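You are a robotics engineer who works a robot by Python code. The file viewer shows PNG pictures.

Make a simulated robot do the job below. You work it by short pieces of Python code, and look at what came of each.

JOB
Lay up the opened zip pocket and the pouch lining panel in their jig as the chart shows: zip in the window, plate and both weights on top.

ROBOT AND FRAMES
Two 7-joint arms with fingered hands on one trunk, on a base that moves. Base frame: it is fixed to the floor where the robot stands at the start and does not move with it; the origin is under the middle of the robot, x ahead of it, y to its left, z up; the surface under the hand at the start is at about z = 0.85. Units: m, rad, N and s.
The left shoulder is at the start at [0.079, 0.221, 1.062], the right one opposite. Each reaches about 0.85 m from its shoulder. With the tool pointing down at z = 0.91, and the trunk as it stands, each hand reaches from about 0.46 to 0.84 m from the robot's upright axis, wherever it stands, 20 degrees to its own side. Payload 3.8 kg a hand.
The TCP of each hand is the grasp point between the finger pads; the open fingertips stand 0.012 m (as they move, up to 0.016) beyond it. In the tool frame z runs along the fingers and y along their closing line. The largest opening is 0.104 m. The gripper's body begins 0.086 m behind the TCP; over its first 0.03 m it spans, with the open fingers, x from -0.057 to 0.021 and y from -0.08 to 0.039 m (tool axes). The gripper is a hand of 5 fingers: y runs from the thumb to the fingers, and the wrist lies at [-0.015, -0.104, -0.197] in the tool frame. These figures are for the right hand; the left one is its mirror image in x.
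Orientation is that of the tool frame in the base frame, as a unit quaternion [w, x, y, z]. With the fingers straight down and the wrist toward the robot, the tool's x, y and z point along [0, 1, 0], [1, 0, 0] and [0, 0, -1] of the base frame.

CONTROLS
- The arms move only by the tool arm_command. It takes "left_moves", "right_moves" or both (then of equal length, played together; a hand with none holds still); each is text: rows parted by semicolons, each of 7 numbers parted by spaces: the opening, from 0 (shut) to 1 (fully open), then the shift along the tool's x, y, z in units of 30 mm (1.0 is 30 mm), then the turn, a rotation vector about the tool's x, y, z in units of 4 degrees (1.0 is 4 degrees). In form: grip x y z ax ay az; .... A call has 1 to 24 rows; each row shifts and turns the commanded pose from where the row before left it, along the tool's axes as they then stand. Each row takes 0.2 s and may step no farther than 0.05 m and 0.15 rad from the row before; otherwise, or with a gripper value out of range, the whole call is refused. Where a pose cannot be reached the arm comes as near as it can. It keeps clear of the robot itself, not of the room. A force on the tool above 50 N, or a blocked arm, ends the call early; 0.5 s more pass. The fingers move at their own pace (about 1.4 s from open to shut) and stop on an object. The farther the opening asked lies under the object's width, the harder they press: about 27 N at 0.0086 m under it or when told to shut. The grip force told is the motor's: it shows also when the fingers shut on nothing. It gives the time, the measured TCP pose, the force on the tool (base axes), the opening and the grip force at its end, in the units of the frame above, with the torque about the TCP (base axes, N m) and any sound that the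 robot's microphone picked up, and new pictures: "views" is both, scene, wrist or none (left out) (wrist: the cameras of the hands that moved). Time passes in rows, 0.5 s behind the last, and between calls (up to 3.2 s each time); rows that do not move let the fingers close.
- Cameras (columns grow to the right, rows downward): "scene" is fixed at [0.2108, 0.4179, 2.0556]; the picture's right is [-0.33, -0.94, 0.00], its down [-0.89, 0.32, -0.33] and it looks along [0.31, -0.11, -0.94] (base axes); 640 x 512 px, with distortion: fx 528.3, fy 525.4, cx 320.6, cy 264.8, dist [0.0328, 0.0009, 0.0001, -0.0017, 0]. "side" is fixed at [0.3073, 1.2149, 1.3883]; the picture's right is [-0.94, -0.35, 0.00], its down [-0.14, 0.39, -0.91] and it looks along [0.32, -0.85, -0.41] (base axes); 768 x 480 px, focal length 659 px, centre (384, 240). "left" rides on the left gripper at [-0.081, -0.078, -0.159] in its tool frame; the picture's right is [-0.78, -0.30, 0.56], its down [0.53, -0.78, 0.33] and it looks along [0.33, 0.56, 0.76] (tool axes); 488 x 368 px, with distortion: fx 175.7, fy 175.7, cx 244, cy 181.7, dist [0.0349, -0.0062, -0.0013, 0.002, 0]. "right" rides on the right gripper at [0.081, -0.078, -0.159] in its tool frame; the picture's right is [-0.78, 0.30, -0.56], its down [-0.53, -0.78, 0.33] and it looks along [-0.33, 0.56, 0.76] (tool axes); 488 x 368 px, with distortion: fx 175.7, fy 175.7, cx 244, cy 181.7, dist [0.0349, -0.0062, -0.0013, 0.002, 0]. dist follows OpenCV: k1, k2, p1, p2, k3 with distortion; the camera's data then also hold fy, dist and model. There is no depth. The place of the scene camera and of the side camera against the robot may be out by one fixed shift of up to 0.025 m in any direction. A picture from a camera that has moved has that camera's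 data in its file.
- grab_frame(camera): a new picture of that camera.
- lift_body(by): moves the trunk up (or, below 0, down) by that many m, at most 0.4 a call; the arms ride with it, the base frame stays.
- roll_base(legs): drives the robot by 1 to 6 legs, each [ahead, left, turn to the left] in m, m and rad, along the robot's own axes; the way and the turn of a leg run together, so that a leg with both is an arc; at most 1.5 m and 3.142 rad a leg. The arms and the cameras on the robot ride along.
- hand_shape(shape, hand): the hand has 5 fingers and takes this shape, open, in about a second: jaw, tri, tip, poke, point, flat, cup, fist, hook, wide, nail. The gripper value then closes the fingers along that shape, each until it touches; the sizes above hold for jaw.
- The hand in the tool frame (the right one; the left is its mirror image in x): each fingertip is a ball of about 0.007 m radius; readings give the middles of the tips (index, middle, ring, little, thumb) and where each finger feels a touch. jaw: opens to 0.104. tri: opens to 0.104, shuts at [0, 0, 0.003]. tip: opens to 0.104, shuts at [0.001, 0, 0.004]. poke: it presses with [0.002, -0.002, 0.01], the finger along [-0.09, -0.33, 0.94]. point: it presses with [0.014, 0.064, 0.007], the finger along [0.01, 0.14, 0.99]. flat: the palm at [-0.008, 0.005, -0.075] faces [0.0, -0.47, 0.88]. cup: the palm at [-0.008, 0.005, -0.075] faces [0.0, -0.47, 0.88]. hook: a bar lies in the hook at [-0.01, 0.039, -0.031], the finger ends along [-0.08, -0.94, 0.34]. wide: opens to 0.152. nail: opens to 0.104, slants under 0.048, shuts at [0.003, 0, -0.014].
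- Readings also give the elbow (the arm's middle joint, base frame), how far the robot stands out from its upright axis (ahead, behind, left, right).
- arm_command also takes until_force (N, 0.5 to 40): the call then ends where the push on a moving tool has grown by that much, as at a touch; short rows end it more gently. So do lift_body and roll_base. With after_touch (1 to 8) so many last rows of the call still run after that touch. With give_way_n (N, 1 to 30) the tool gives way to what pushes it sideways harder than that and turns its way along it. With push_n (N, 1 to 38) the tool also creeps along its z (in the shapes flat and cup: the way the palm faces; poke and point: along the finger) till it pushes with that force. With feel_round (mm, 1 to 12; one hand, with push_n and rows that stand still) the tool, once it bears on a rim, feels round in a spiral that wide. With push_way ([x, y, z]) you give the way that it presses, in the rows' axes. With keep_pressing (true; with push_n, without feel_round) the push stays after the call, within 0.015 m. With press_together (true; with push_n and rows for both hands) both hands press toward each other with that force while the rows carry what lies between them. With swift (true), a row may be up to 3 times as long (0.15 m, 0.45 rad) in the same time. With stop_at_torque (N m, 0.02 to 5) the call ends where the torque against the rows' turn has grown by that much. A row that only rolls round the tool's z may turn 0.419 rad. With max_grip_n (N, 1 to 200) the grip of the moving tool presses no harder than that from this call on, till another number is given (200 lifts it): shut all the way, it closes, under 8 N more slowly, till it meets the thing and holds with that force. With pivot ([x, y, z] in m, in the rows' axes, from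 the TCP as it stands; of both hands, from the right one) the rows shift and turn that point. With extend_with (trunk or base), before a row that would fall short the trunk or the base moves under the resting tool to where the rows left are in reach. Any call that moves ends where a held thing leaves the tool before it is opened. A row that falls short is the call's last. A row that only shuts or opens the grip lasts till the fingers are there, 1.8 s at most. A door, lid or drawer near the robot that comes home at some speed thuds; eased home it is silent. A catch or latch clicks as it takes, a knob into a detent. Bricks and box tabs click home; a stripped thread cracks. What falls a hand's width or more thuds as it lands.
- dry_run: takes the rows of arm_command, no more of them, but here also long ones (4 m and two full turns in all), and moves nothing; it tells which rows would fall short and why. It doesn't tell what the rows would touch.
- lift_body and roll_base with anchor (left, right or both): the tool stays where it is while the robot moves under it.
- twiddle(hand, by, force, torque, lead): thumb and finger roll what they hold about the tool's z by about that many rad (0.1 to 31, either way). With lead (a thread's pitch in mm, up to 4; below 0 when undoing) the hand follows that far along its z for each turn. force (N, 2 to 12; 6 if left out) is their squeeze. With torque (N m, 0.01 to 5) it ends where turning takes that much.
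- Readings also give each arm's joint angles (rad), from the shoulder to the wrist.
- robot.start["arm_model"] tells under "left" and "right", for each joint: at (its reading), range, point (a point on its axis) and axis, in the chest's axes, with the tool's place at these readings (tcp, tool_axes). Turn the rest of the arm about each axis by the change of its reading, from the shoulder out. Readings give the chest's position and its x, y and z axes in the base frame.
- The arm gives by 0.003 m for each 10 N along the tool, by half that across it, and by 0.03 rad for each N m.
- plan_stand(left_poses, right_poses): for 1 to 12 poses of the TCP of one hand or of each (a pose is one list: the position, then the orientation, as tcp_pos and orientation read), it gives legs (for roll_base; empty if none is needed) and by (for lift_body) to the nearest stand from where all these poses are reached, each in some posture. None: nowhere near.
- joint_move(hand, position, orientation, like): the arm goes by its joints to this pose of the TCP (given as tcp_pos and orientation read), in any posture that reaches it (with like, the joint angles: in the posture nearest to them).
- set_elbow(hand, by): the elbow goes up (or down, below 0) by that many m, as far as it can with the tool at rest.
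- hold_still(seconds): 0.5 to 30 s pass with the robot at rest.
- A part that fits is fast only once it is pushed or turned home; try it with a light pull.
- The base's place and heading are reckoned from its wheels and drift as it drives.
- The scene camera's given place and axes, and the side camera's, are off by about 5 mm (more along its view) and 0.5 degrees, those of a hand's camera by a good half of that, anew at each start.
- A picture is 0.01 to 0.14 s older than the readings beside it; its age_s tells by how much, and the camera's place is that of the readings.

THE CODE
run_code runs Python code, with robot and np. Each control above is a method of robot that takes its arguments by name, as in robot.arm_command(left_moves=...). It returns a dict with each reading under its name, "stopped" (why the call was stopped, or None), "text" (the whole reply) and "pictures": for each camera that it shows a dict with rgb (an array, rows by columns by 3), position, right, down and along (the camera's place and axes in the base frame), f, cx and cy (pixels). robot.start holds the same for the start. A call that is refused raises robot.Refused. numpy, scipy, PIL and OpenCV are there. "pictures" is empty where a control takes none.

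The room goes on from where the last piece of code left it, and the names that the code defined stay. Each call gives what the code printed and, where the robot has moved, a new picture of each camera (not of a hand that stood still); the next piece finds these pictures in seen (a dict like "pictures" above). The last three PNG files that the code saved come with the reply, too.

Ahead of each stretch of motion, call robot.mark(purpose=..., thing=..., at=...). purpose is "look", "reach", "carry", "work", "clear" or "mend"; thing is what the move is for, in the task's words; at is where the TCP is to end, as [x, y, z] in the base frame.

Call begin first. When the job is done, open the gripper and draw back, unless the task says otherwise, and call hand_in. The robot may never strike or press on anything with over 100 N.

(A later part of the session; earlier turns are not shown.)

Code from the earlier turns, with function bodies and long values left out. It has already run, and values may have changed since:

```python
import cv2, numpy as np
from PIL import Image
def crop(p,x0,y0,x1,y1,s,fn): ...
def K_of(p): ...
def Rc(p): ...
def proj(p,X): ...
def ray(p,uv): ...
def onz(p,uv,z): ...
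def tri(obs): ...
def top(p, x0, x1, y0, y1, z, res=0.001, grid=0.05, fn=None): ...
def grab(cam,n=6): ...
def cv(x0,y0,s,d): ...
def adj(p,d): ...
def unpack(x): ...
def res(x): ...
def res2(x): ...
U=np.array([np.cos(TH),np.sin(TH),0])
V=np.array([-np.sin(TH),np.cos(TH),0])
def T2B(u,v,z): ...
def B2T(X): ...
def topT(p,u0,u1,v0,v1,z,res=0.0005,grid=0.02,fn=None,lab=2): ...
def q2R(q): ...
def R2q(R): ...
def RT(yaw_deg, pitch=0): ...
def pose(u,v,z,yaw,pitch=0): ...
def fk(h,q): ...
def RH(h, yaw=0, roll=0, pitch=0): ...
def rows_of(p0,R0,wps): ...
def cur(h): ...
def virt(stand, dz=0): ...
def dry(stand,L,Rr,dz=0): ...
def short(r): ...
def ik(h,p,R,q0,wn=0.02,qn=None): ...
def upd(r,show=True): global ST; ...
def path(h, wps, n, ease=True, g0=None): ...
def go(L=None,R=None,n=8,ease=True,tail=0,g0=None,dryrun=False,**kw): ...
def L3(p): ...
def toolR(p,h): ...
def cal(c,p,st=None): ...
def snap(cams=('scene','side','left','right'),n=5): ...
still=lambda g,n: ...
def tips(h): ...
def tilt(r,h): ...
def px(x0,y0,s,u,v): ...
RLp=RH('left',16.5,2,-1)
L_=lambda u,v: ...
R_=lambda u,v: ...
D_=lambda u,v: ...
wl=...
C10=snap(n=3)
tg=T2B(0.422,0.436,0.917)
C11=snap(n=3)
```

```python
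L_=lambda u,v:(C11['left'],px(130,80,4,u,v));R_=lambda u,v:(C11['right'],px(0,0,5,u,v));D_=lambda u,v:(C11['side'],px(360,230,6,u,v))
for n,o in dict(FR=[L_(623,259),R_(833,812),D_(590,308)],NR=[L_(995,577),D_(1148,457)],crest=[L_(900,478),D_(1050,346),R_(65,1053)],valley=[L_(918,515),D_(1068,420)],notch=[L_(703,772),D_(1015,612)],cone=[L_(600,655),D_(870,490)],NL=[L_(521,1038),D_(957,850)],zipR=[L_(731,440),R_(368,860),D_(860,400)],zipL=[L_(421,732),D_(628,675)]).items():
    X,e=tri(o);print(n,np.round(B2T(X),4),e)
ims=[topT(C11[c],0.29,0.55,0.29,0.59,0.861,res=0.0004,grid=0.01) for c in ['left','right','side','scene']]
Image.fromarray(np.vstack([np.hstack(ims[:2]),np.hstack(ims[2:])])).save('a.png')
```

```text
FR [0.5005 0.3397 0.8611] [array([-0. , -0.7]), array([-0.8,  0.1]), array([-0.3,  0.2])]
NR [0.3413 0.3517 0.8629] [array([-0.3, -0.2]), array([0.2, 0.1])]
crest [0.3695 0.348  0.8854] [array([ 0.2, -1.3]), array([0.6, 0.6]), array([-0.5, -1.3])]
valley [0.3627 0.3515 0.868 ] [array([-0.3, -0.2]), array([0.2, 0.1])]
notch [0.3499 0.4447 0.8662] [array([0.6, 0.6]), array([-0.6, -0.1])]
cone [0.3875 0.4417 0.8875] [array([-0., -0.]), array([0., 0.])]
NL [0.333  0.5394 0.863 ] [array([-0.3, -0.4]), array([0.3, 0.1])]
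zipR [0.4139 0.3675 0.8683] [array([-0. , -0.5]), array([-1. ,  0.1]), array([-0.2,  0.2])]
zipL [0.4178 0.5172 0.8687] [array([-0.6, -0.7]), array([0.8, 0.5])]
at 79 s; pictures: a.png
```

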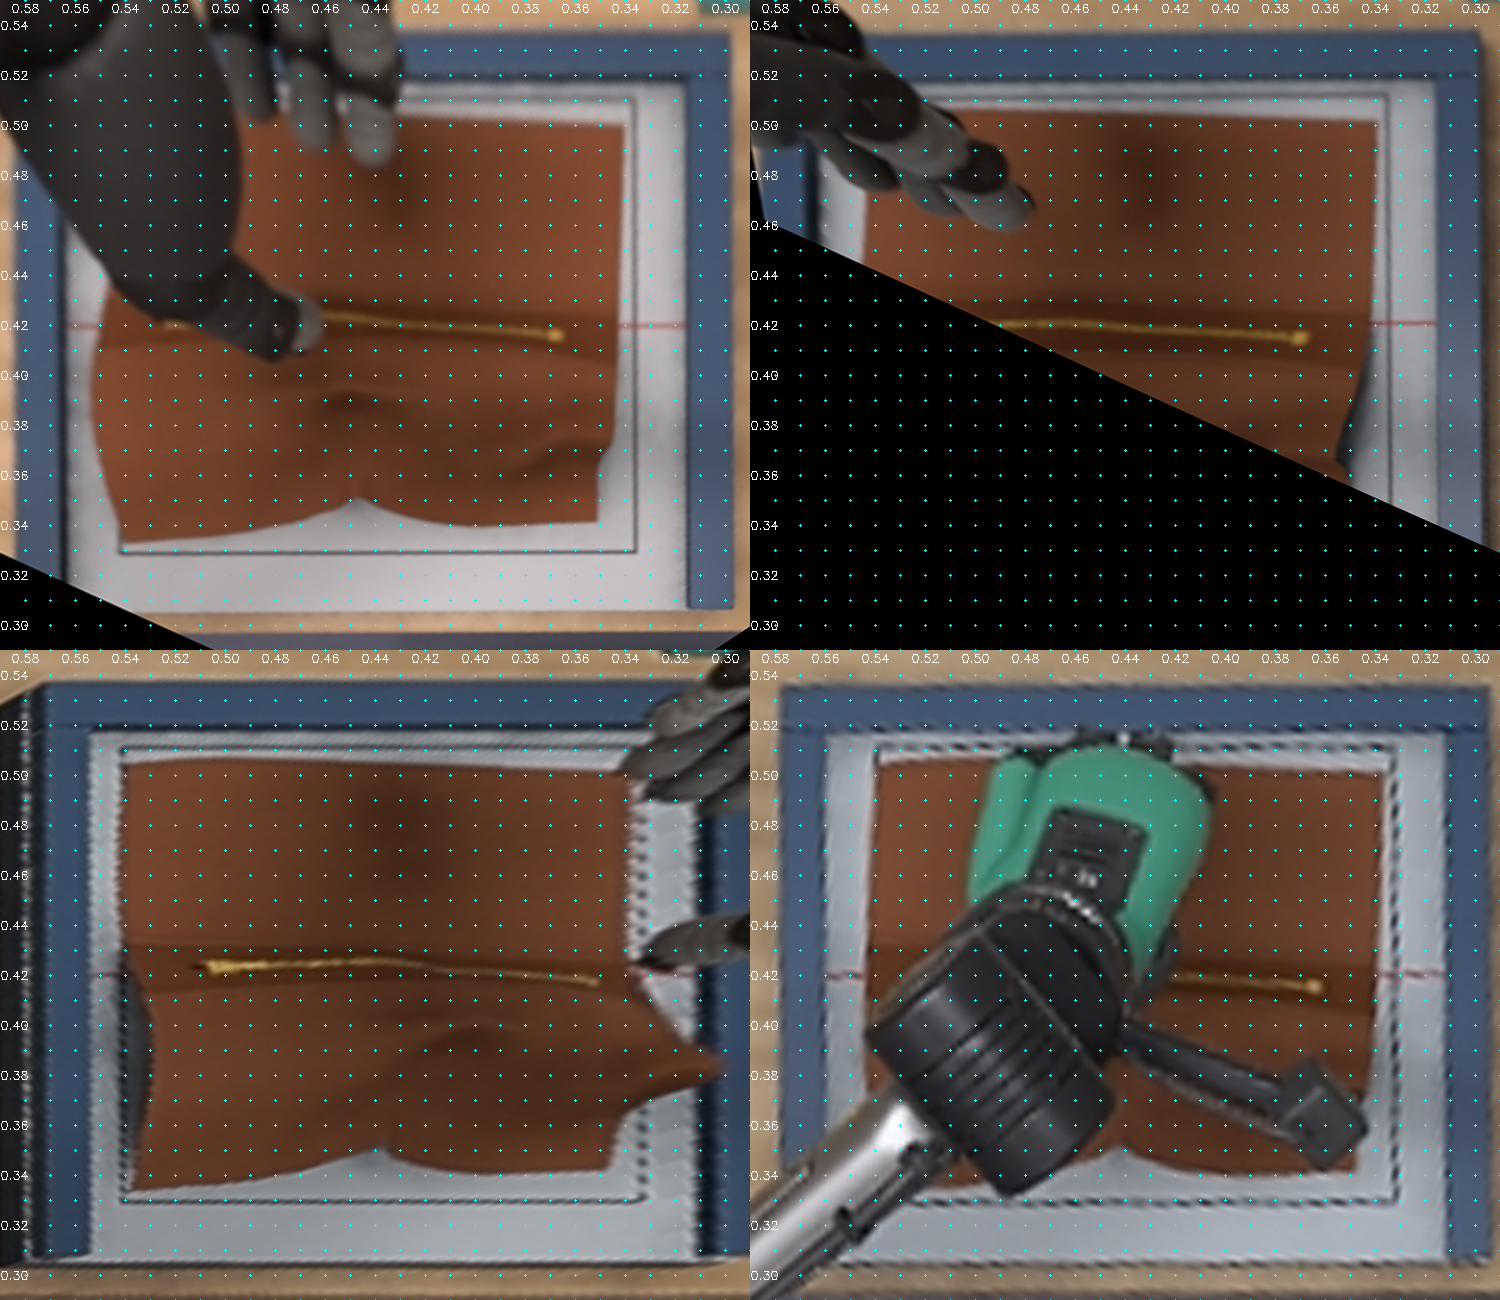

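```python
RS=RH('left',0,1.5,-0.2)
tg=T2B(0.392,0.443,0.876)
robot.mark(purpose='work',thing='zip pocket',at=L3(tg))
r=go(L=[(T2B(0.396,0.442,0.905),RH('left',4,1.5,-0.2),0.5),(tg,RS,0.5)],n=8)
r=upd(robot.arm_command(left_moves=still(.5,4),push_n=7))
print(tilt(r,'left'));print(tips('left'))
def look(n=3):
    C=snap(n=n);return C
C11=look()
crop(C11['left'],130,80,460,368,4,'a.png');crop(C11['side'],360,230,600,400,6,'c.png')
```

```text
stopped: None t 81.2
  left T [0.3914 0.442  0.8751] F [-0.5, 0.0, 0.8] w 0.0504 g 0.0 q [1.534, 0.963, -1.246, 2.178, 0.949, -1.379, 1.054]
  right T [0.4995 0.2293 0.9321] F [-0.6, 0.2, 0.1] w 0.0468 g 0.1 q [1.785, 0.806, -1.353, 1.813, -1.944, 1.258, -2.396]
stopped: None t 82.5
  left T [0.3926 0.442  0.8735] F [-0.5, 1.5, 8.3] w 0.052 g 0.0 q [1.529, 0.963, -1.248, 2.175, 0.939, -1.374, 1.054]
  right T [0.4989 0.2297 0.9322] F [-0.1, 0.9, 0.3] w 0.0468 g 0.0 q [1.785, 0.806, -1.353, 1.813, -1.944, 1.258, -2.396]
pitch 0.43 roll -1.59 F [ 1.2 -0.6 -8.3] Tx -0.00 Ty 0.06 w 0.052 z 0.8735 touch None
[[0.4261 0.4357 0.8698]
 [0.4243 0.4525 0.8691]
 [0.4255 0.4693 0.8732]
 [0.4277 0.4846 0.8845]
 [0.3575 0.4422 0.8701]]
at 83 s; pictures: scene, left, side, a.png, c.png
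```

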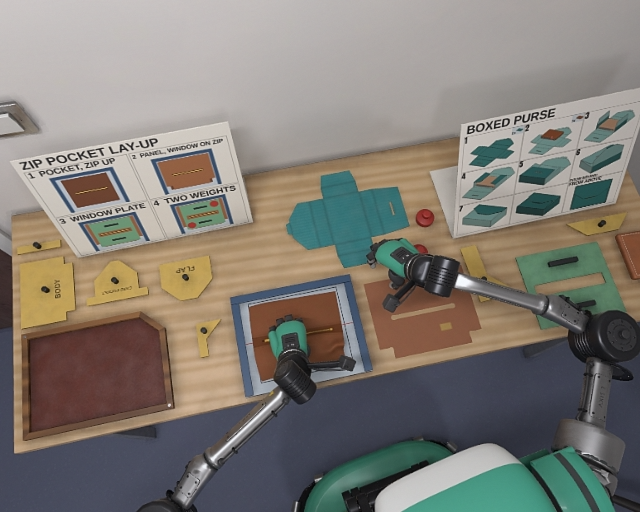

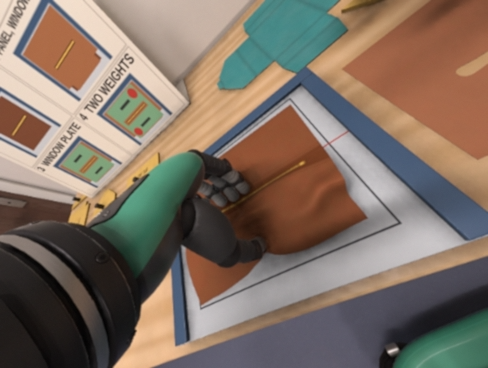

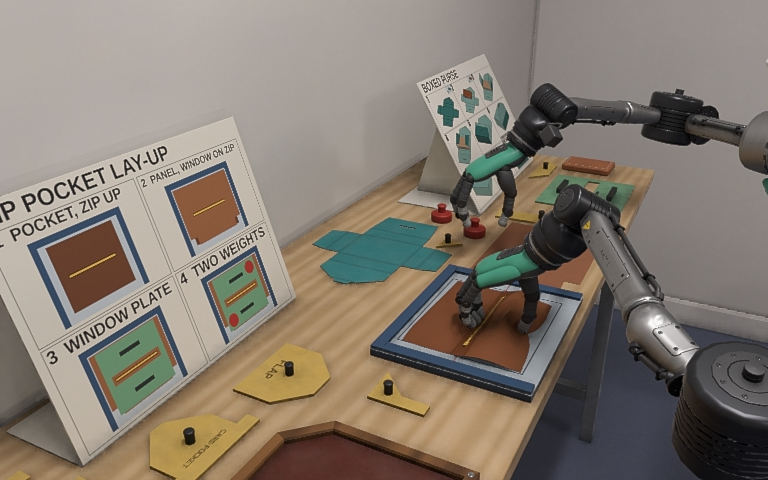

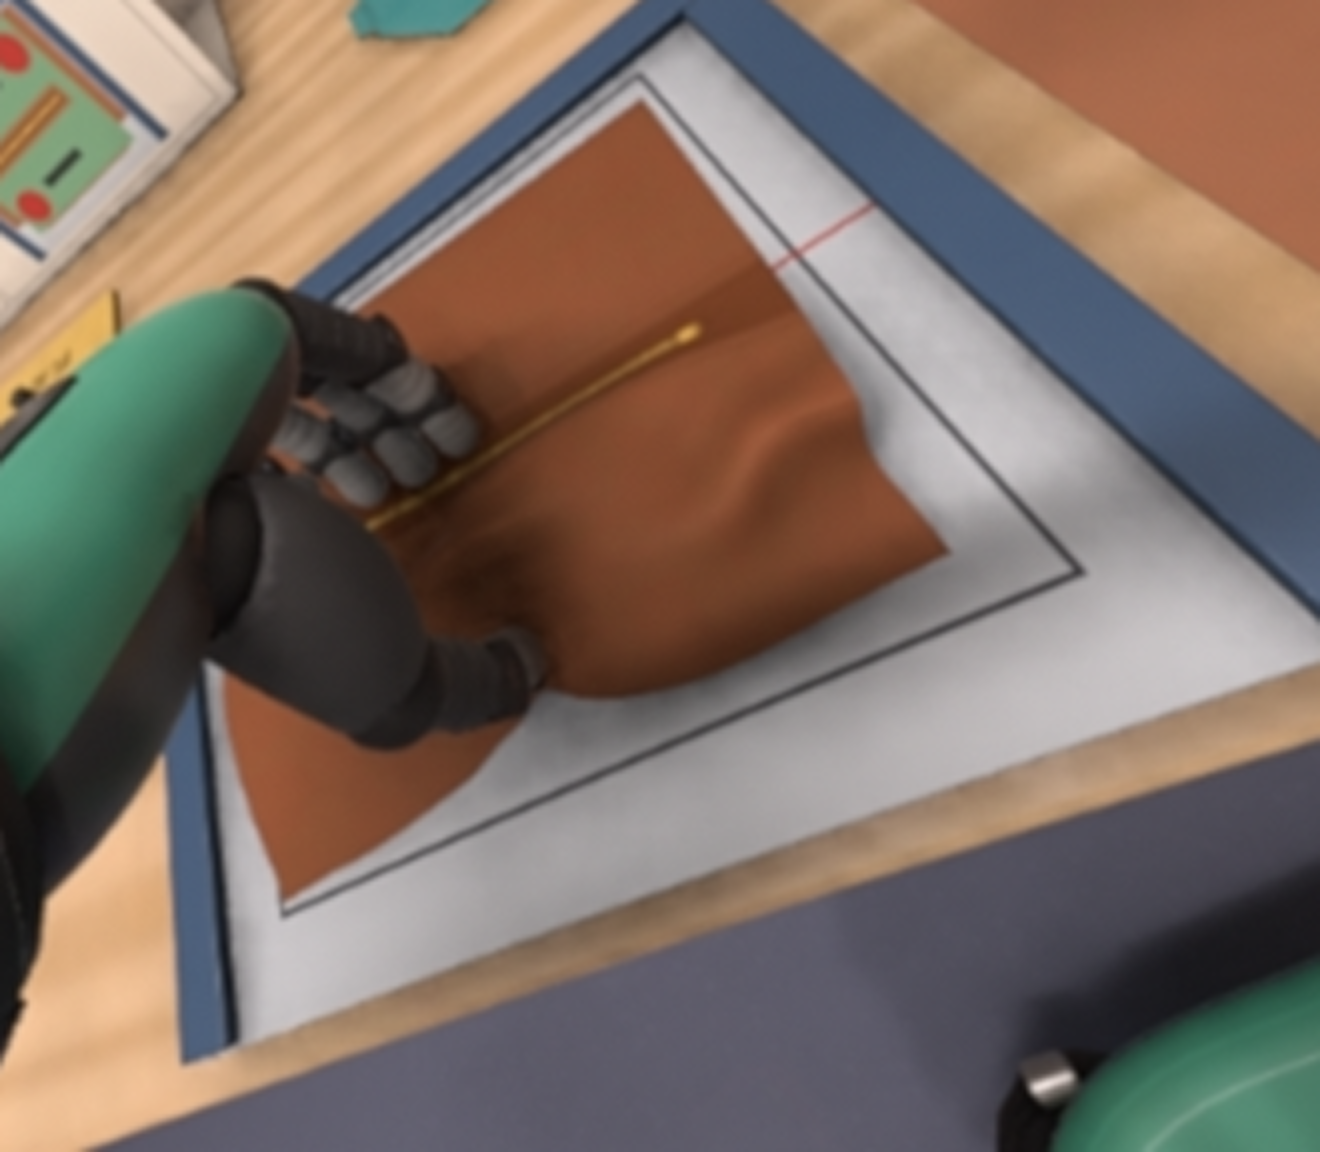

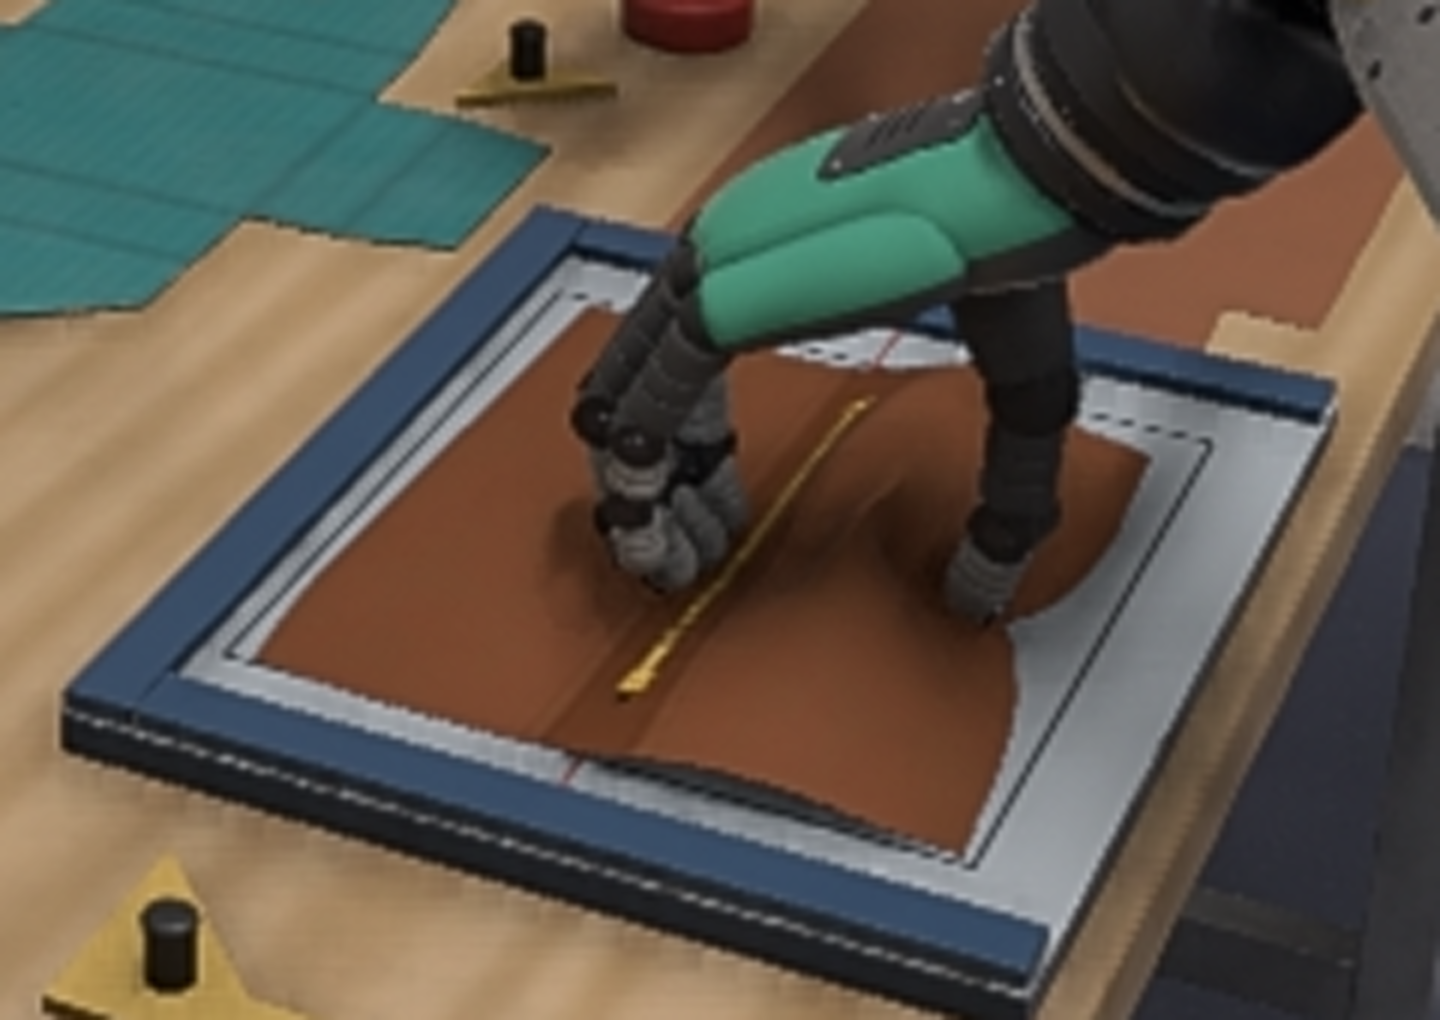

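```python
mv='; '.join(['%.3f 0 -0.045 0 0 0 0'%g for g in (.55,.60,.65,.70)])+'; '+still(.70,2)
r=upd(robot.arm_command(left_moves=mv,push_n=7))
print(tilt(r,'left'));print(tips('left'))
C11=look()
crop(C11['side'],360,230,600,400,6,'c.png')
def quad(C,z=0.861,cams=('left','right','side','scene'),fn='a.png'):
    ims=[topT(C[c],0.29,0.55,0.29,0.59,z,res=0.0004,grid=0.01) for c in cams]
    im=np.hstack(ims) if len(ims)<3 else np.vstack([np.hstack(ims[:2]),np.hstack(ims[2:])])
    Image.fromarray(im).save(fn)
quad(C11)
```

```text
stopped: None t 84.2
  left T [0.3873 0.442  0.8731] F [-0.7, 0.0, 8.3] w 0.0687 g 4.4 q [1.524, 0.976, -1.246, 2.199, 0.937, -1.375, 1.063]
  right T [0.499  0.2295 0.9325] F [1.2, 1.0, 0.4] w 0.0468 g 0.1 q [1.785, 0.806, -1.353, 1.813, -1.944, 1.258, -2.396]
pitch 0.44 roll -1.59 F [-0.3 -0.6 -8.3] Tx 0.03 Ty 0.03 w 0.069 z 0.8731 touch [None, None, None, None, [-0.0028, -0.0463, 0.0111]]
[[0.4253 0.4356 0.8694]
 [0.4323 0.4522 0.8707]
 [0.4269 0.4699 0.872 ]
 [0.4276 0.4852 0.884 ]
 [0.3462 0.4427 0.8694]]
at 84 s; pictures: scene, left, side, c.png, a.png
```

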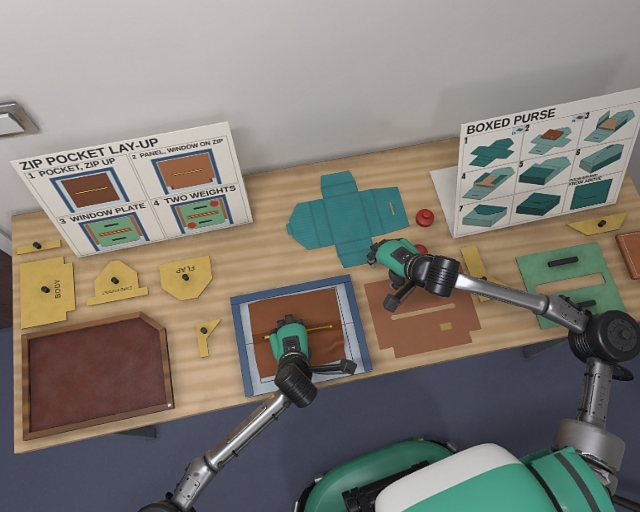

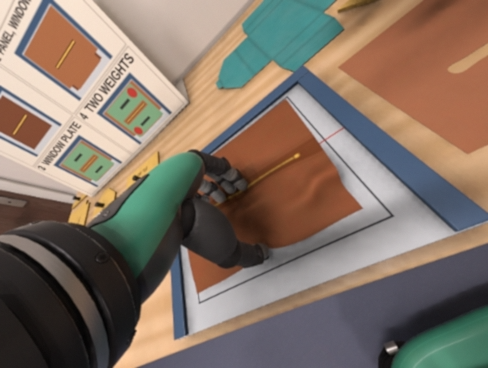

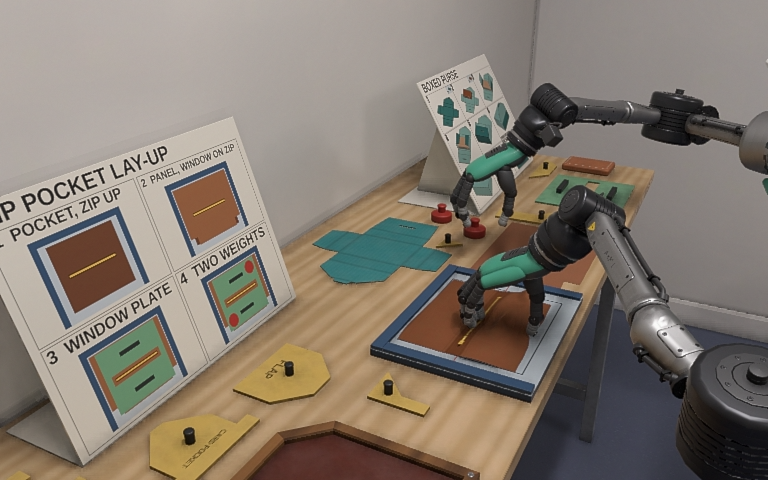

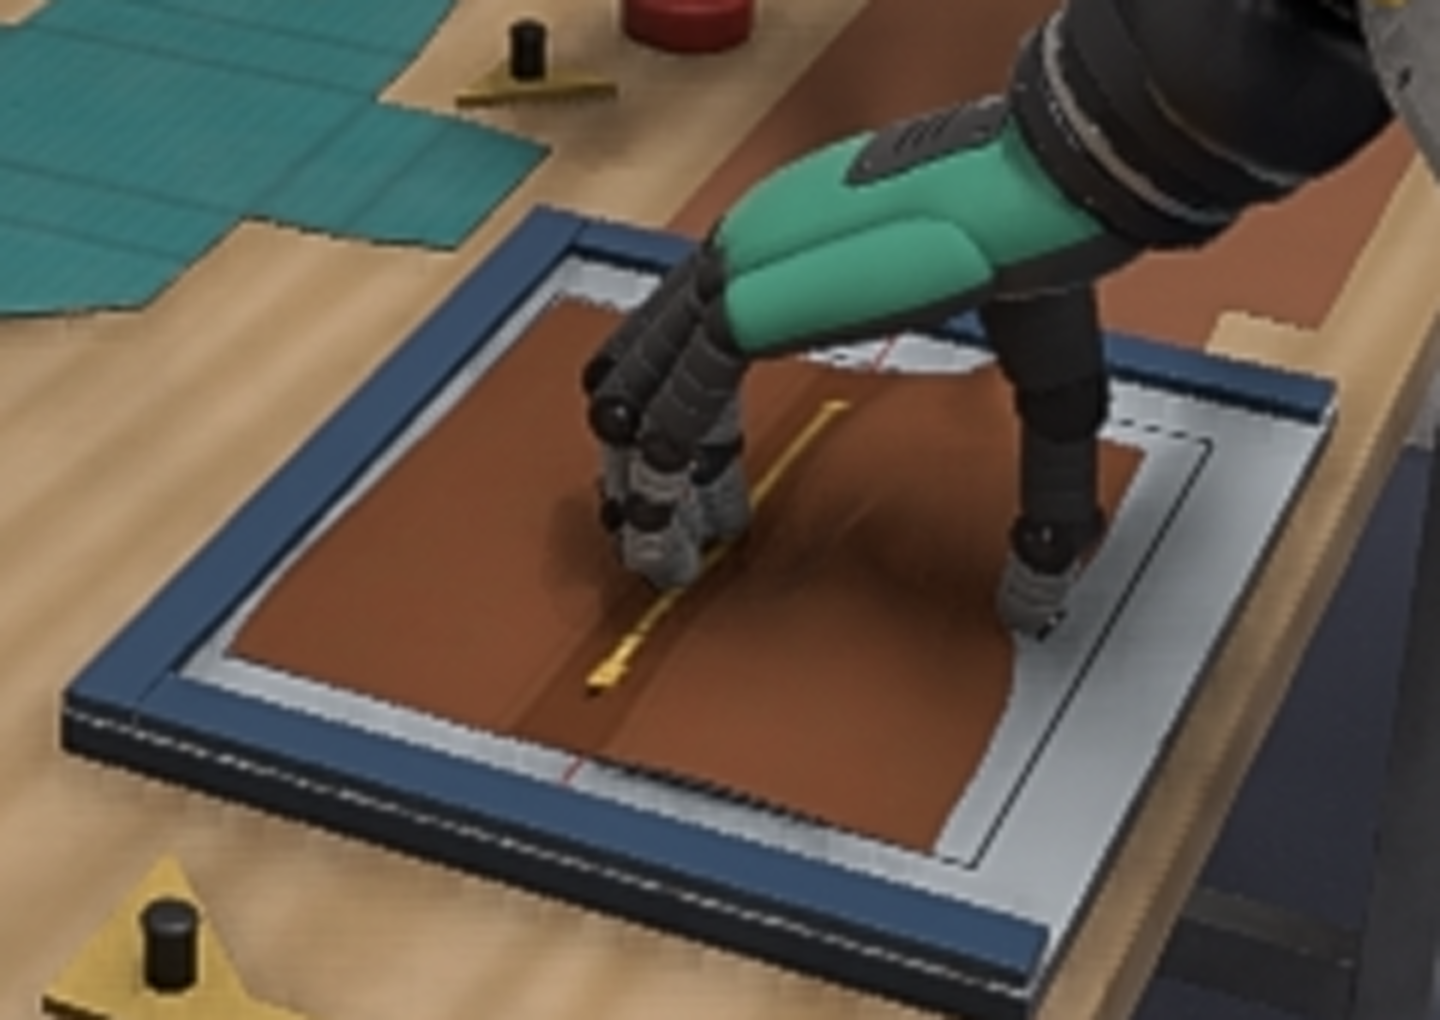

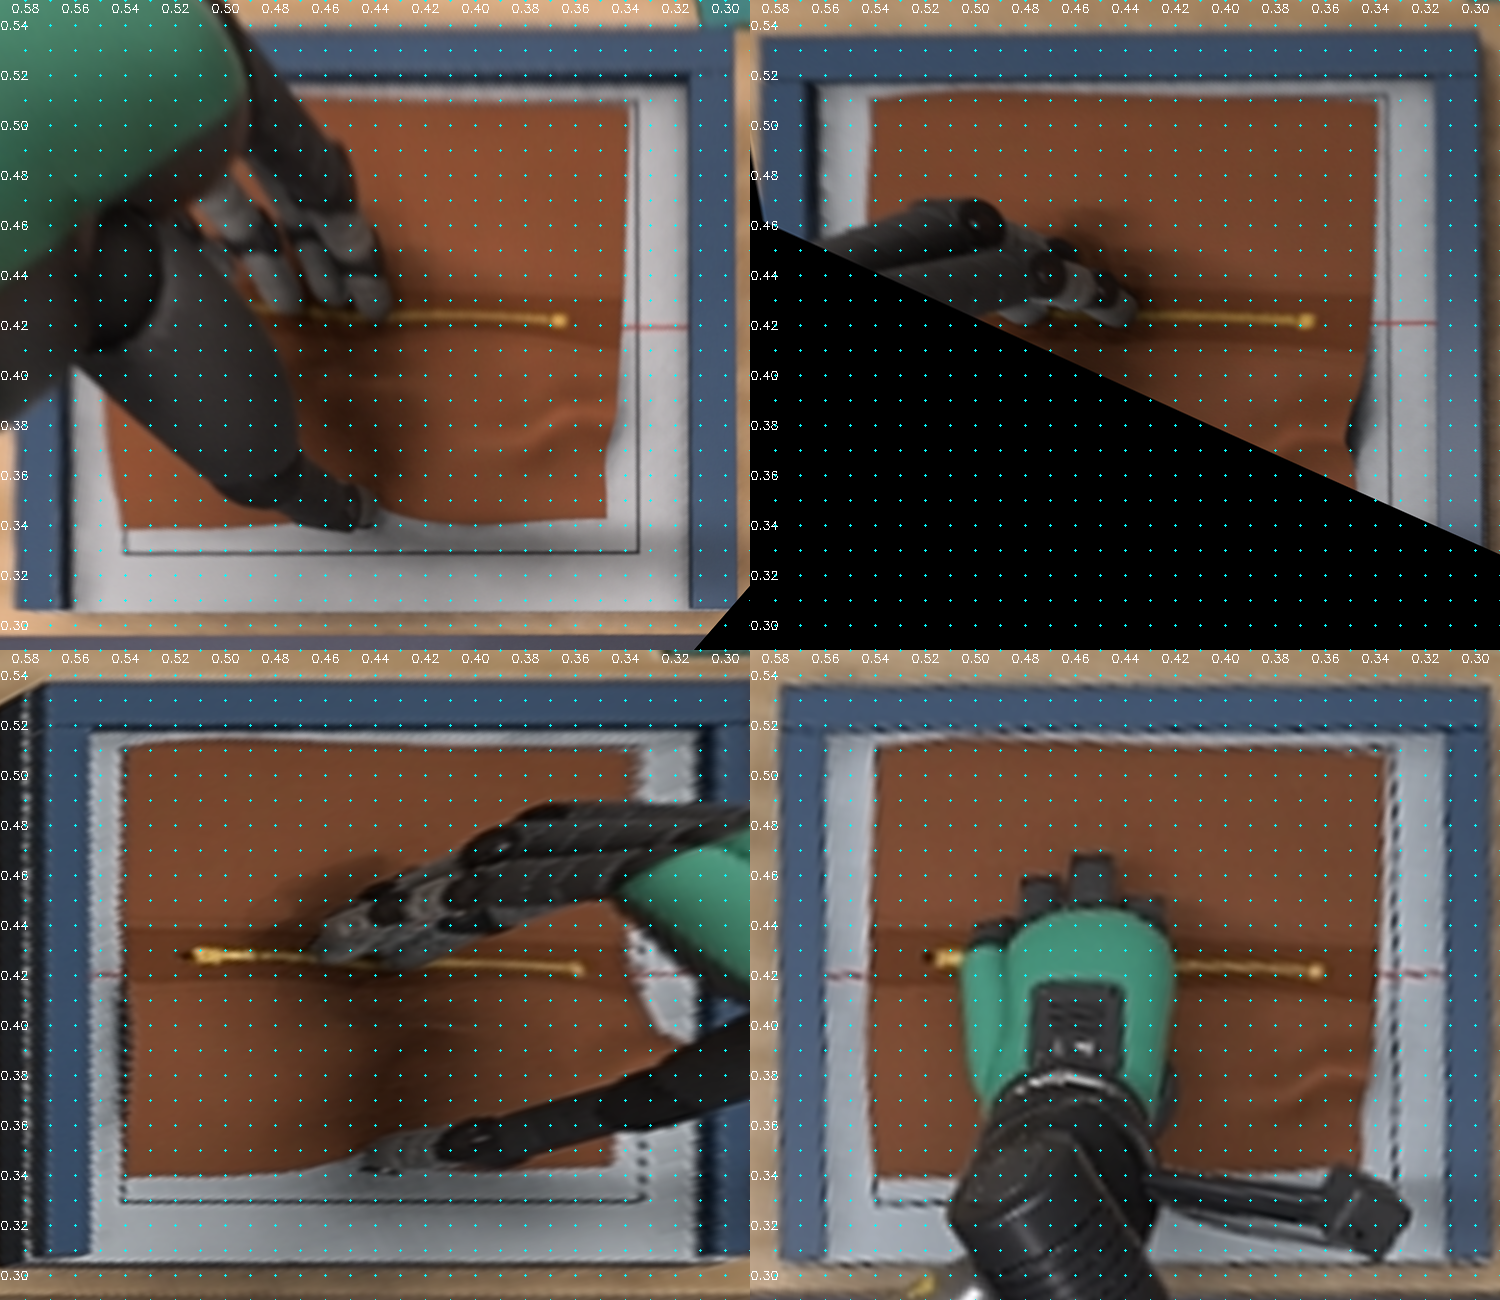

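```python
p,R=cur('left')
RPin=RH('left',50,1.5,-0.2)
tg=T2B(0.468,0.497,0.888)
robot.mark(purpose='reach',thing='zip pocket',at=L3(tg))
w=[(p+[0,0,0.022],R,.7),(T2B(0.44,0.48,0.902),RH('left',32,1.5,-0.2),.5),(tg,RPin,.4)]
print(go(L=w,n=9,dryrun=True))
r=go(L=w,n=9)
C11=look()
crop(C11['side'],360,230,600,400,6,'c.png')
quad(C11);crop(C11['left'],180,60,488,368,4,'b.png')
```

```text
['every row is in reach']
stopped: None t 86.6
  left T [0.4657 0.4963 0.8842] F [0.3, 0.4, -0.4] w 0.0409 g 0.1 q [1.522, 0.874, -1.126, 1.564, 1.649, -1.201, -0.396]
  right T [0.4994 0.2294 0.9313] F [-0.8, 0.2, -0.1] w 0.0468 g 0.1 q [1.782, 0.806, -1.354, 1.812, -1.946, 1.255, -2.396]
at 87 s; pictures: scene, left, side, c.png, a.png, b.png
```

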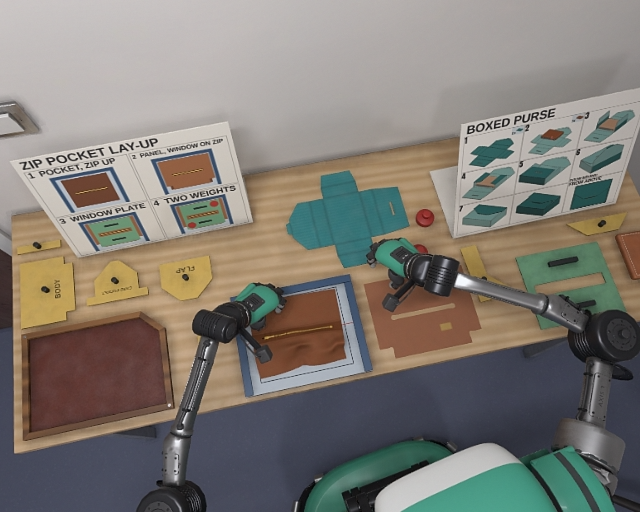

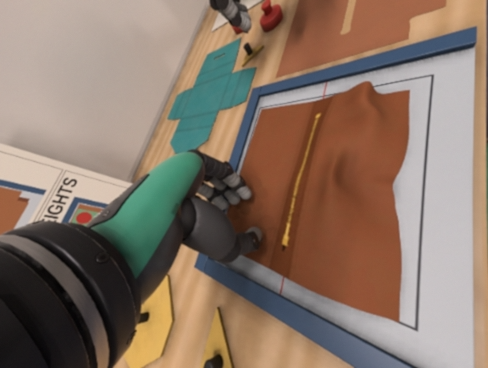

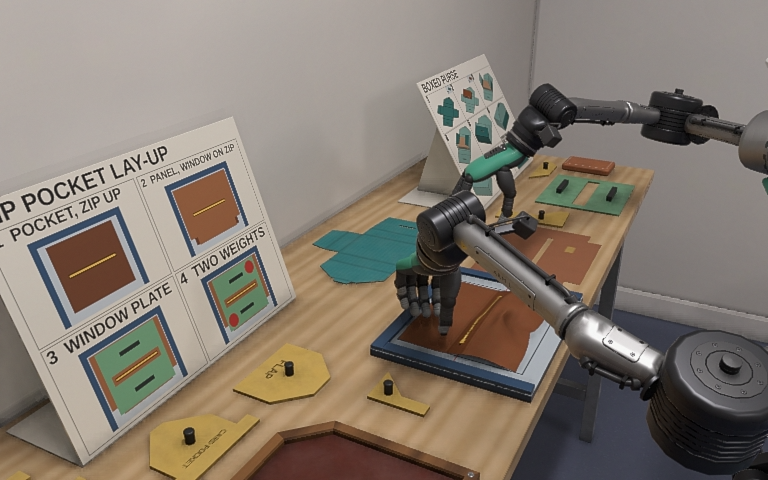

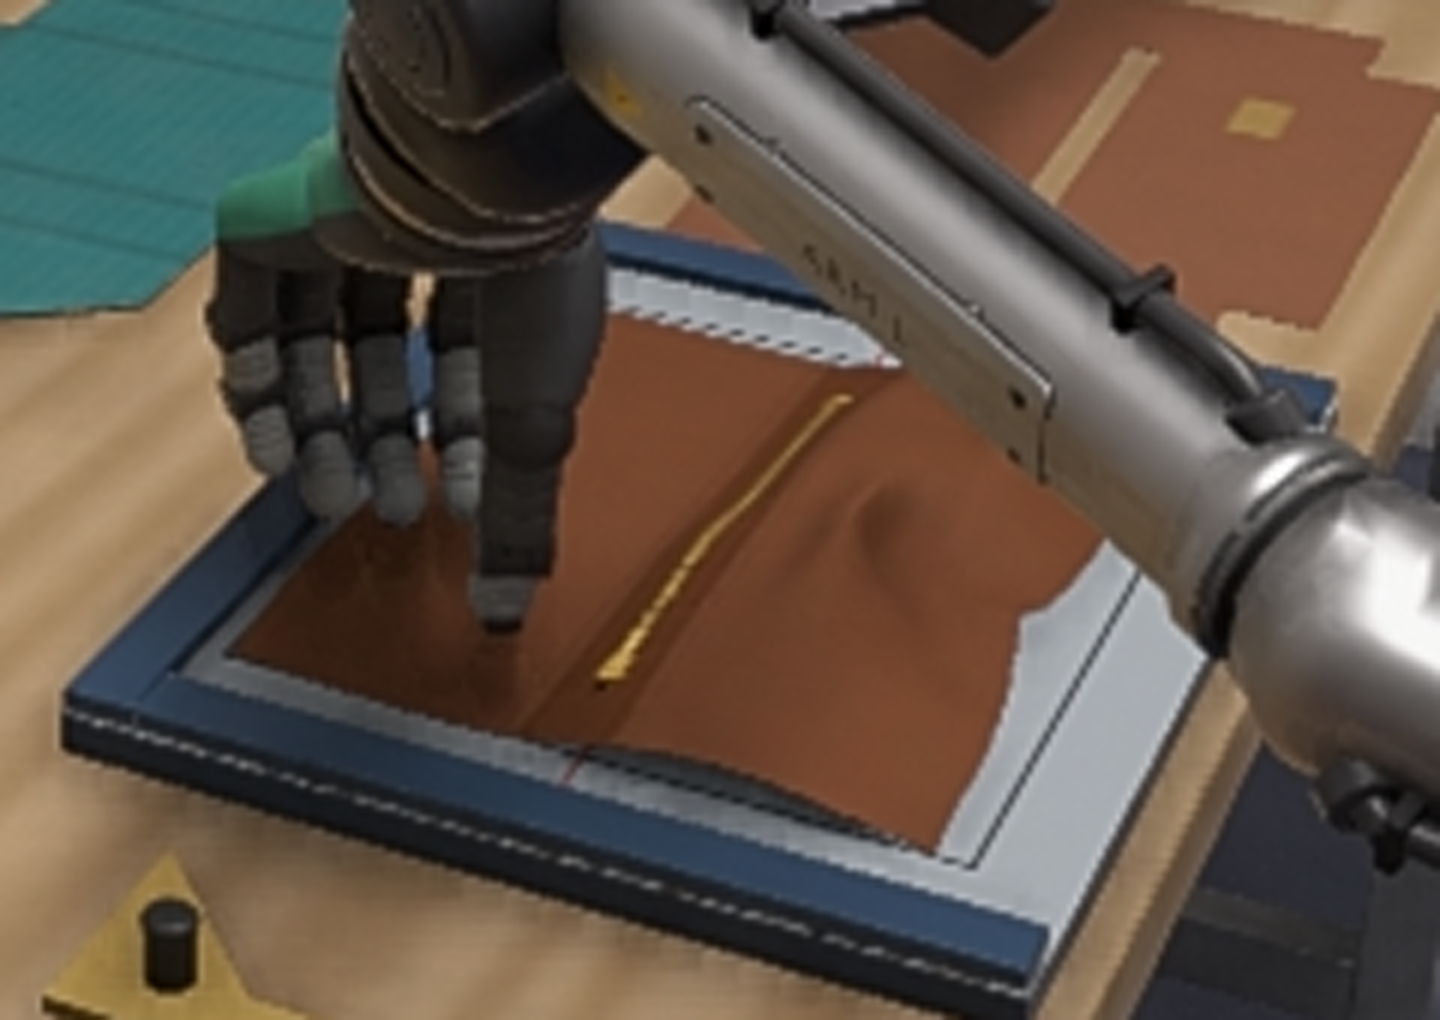

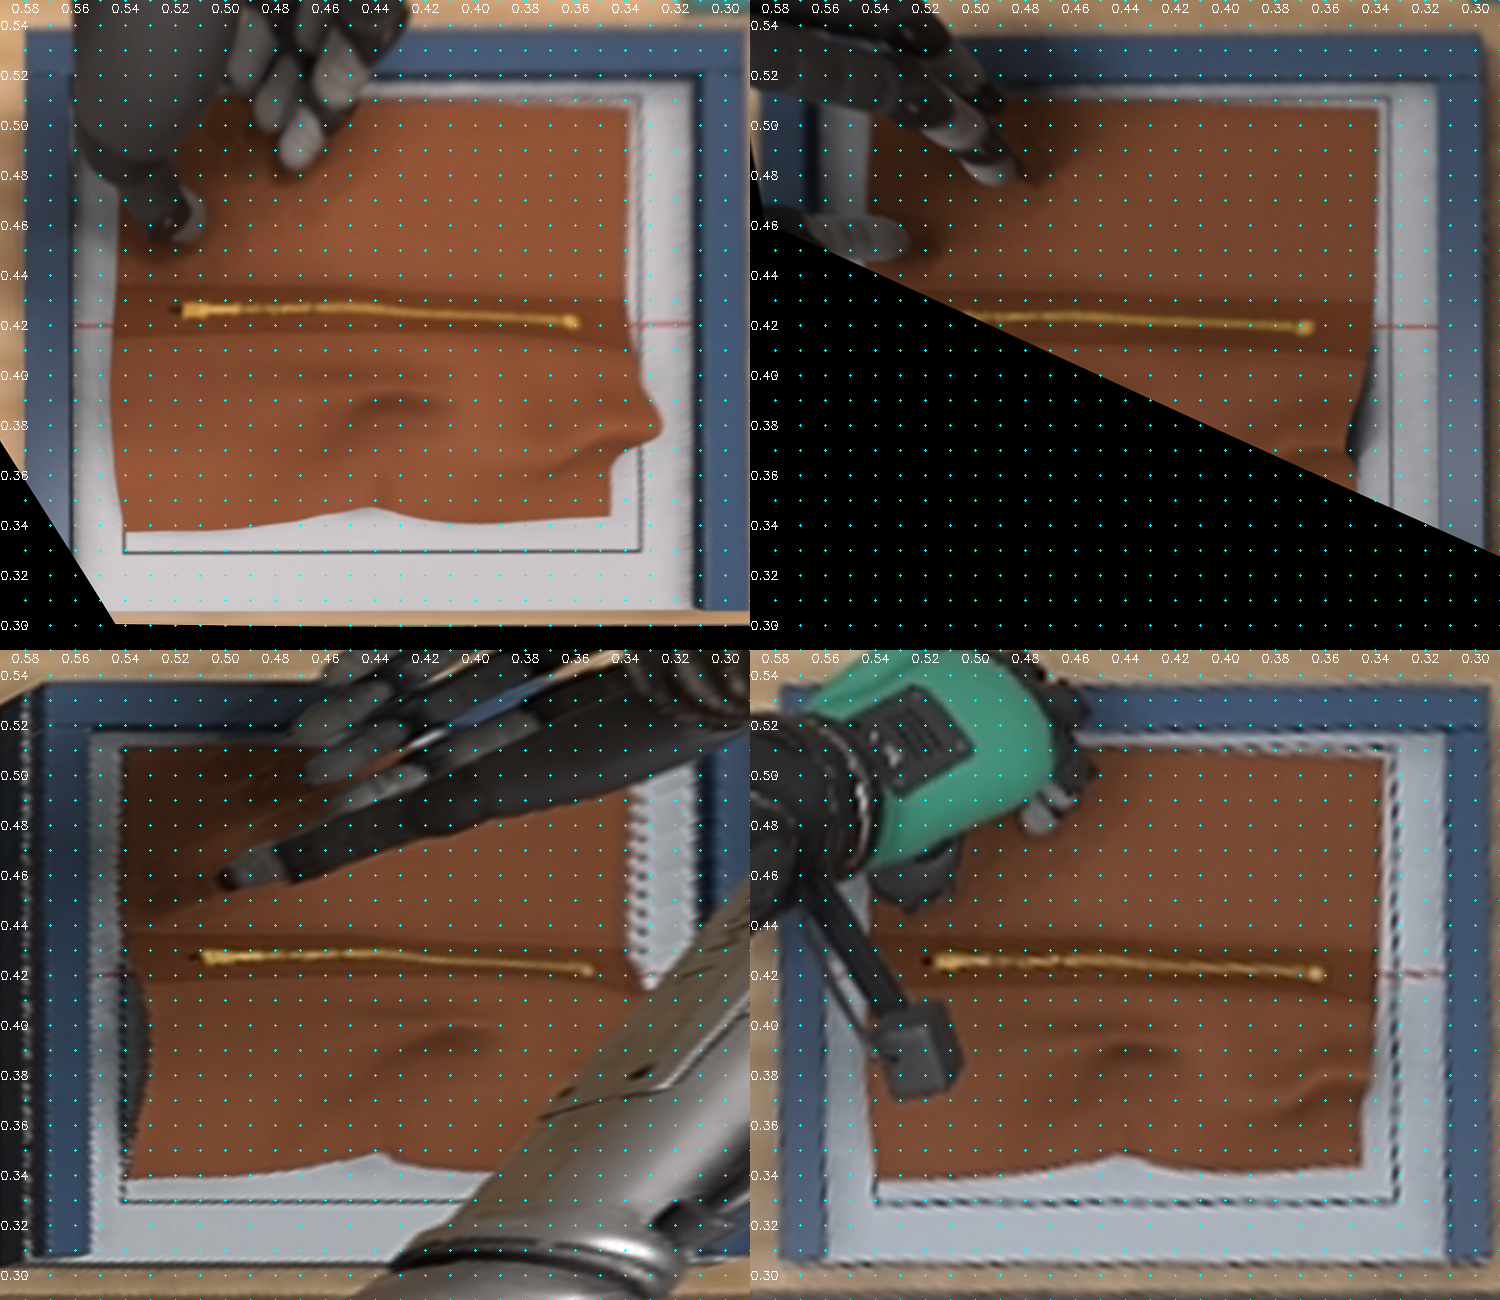

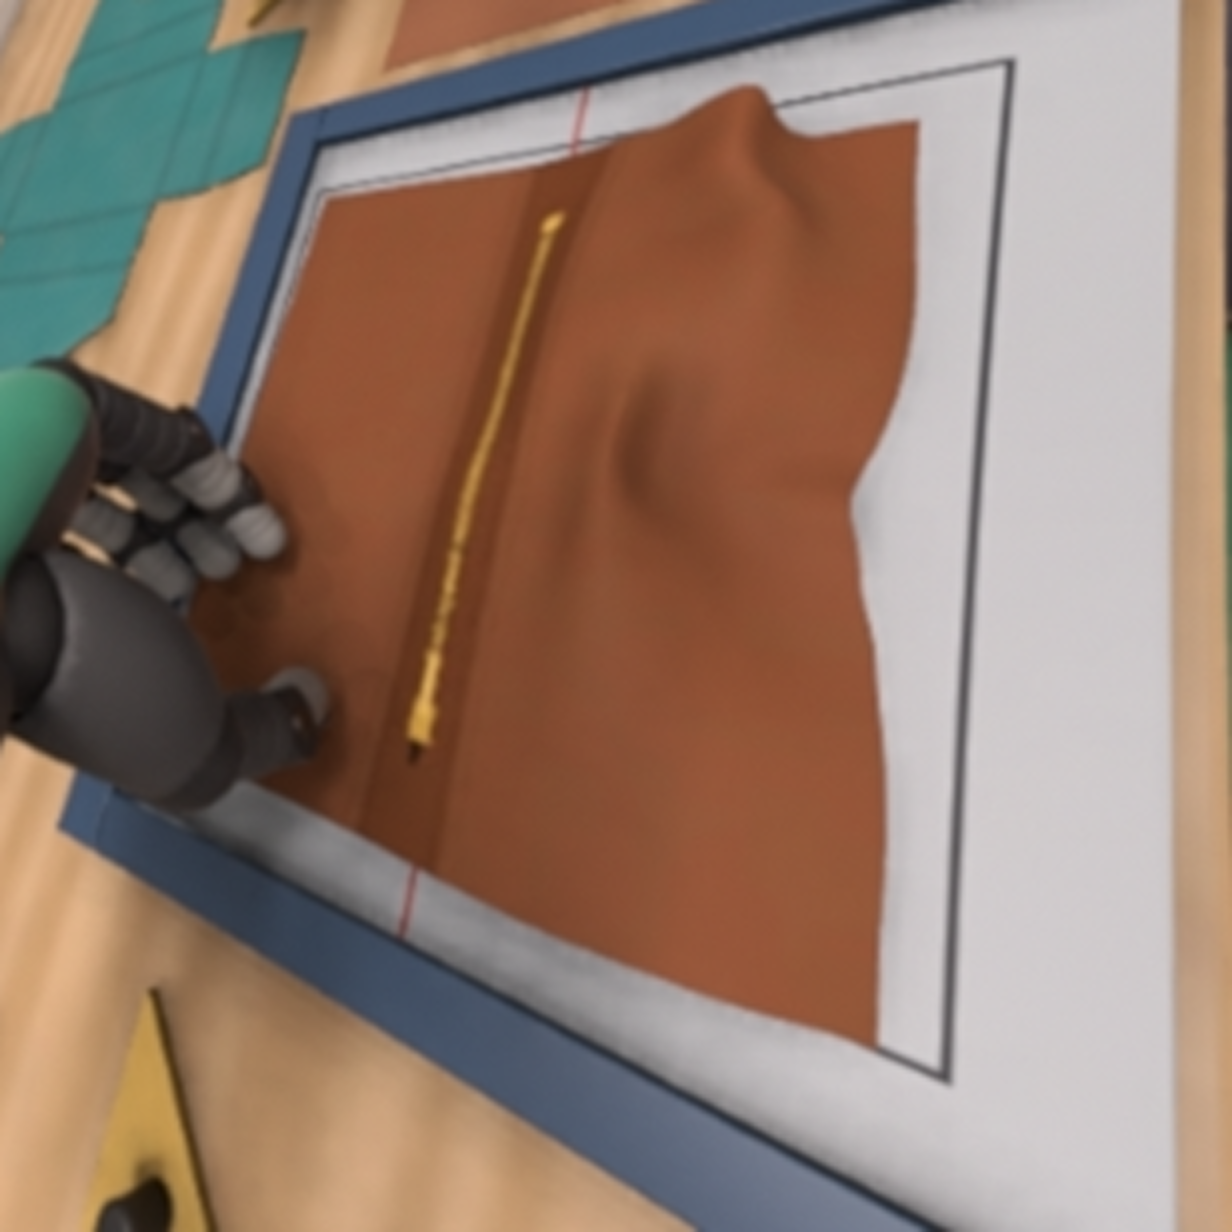

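```python
tg=T2B(0.463,0.496,0.8755)
robot.mark(purpose='work',thing='zip pocket',at=L3(tg))
RI=RH('right',15,-4,2)
def tcp_for(h,R,f,off): return np.array(f)-R@np.array(off)
offR=[-0.0025,0.0585,0.011]
fr=tcp_for('right',RI,T2B(0.373,0.360,0.895),offR);print(B2T(fr))
wr=[(T2B(0.40,0.30,0.935),RH('right',20,-2,1),1.0),(fr,RI,1.0)]
print(go(L=[(tg,RPin,.4)],R=wr,n=9,dryrun=True))
r=go(L=[(tg,RPin,.4)],R=wr,n=9)
r=upd(robot.arm_command(left_moves=still(.4,4),push_n=10))
print(tilt(r,'left'))
p,R=cur('left');d=R.T@(-0.004*U-0.0005*V)/0.03/2
r=upd(robot.arm_command(left_moves='; '.join(['0.4 %.4f %.4f 0 0 0 0'%(d[0],d[1])]*2)+'; '+still(.4,1),push_n=12,keep_pressing=True))
print(tilt(r,'left'));print(tips('right'))
C12=look()
quad(C12);crop(C12['left'],180,0,488,308,4,'b.png')
```

```text
[0.31531966 0.34792087 0.90375061]
['every row is in reach']
stopped: None t 88.8
  left T [0.4636 0.4953 0.8746] F [0.6, 0.3, 0.3] w 0.0425 g 0.1 q [1.503, 0.881, -1.127, 1.573, 1.641, -1.187, -0.396]
  right T [0.3156 0.3478 0.904 ] F [0.4, 0.2, 0.4] w 0.097 g 0.1 q [1.836, 0.386, -1.485, 2.18, -2.183, 1.742, -1.567]
stopped: None t 90.4
  left T [0.4656 0.496  0.8749] F [0.1, -0.4, 10.5] w 0.0387 g 0.0 q [1.494, 0.885, -1.124, 1.578, 1.637, -1.173, -0.4]
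  right T [0.3154 0.3473 0.9038] F [0.4, -0.4, 0.6] w 0.097 g 0.1 q [1.834, 0.386, -1.485, 2.176, -2.183, 1.738, -1.571]
pitch 0.24 roll -1.62 F [ -0.4   0.4 -10.5] Tx -0.23 Ty 0.09 w 0.039 z 0.8749 touch None
stopped: None t 91.5
  left T [0.4615 0.4955 0.8744] F [6.1, 0.1, 10.2] w 0.0427 g 0.0 q [1.489, 0.897, -1.122, 1.597, 1.634, -1.166, -0.393]
  right T [0.316  0.3475 0.9038] F [0.9, 0.4, -1.0] w 0.097 g 0.1 q [1.834, 0.386, -1.485, 2.176, -2.183, 1.738, -1.571]
pitch 0.31 roll -1.40 F [  4.9   3.3 -10.3] Tx -0.20 Ty 0.14 w 0.043 z 0.8744 touch None
[[0.3663 0.367  0.9011]
 [0.3763 0.3514 0.9029]
 [0.3806 0.335  0.9079]
 [0.3801 0.3213 0.9273]
 [0.2586 0.3319 0.9008]]
at 96 s; pictures: scene, right, left, side, a.png, b.png
```

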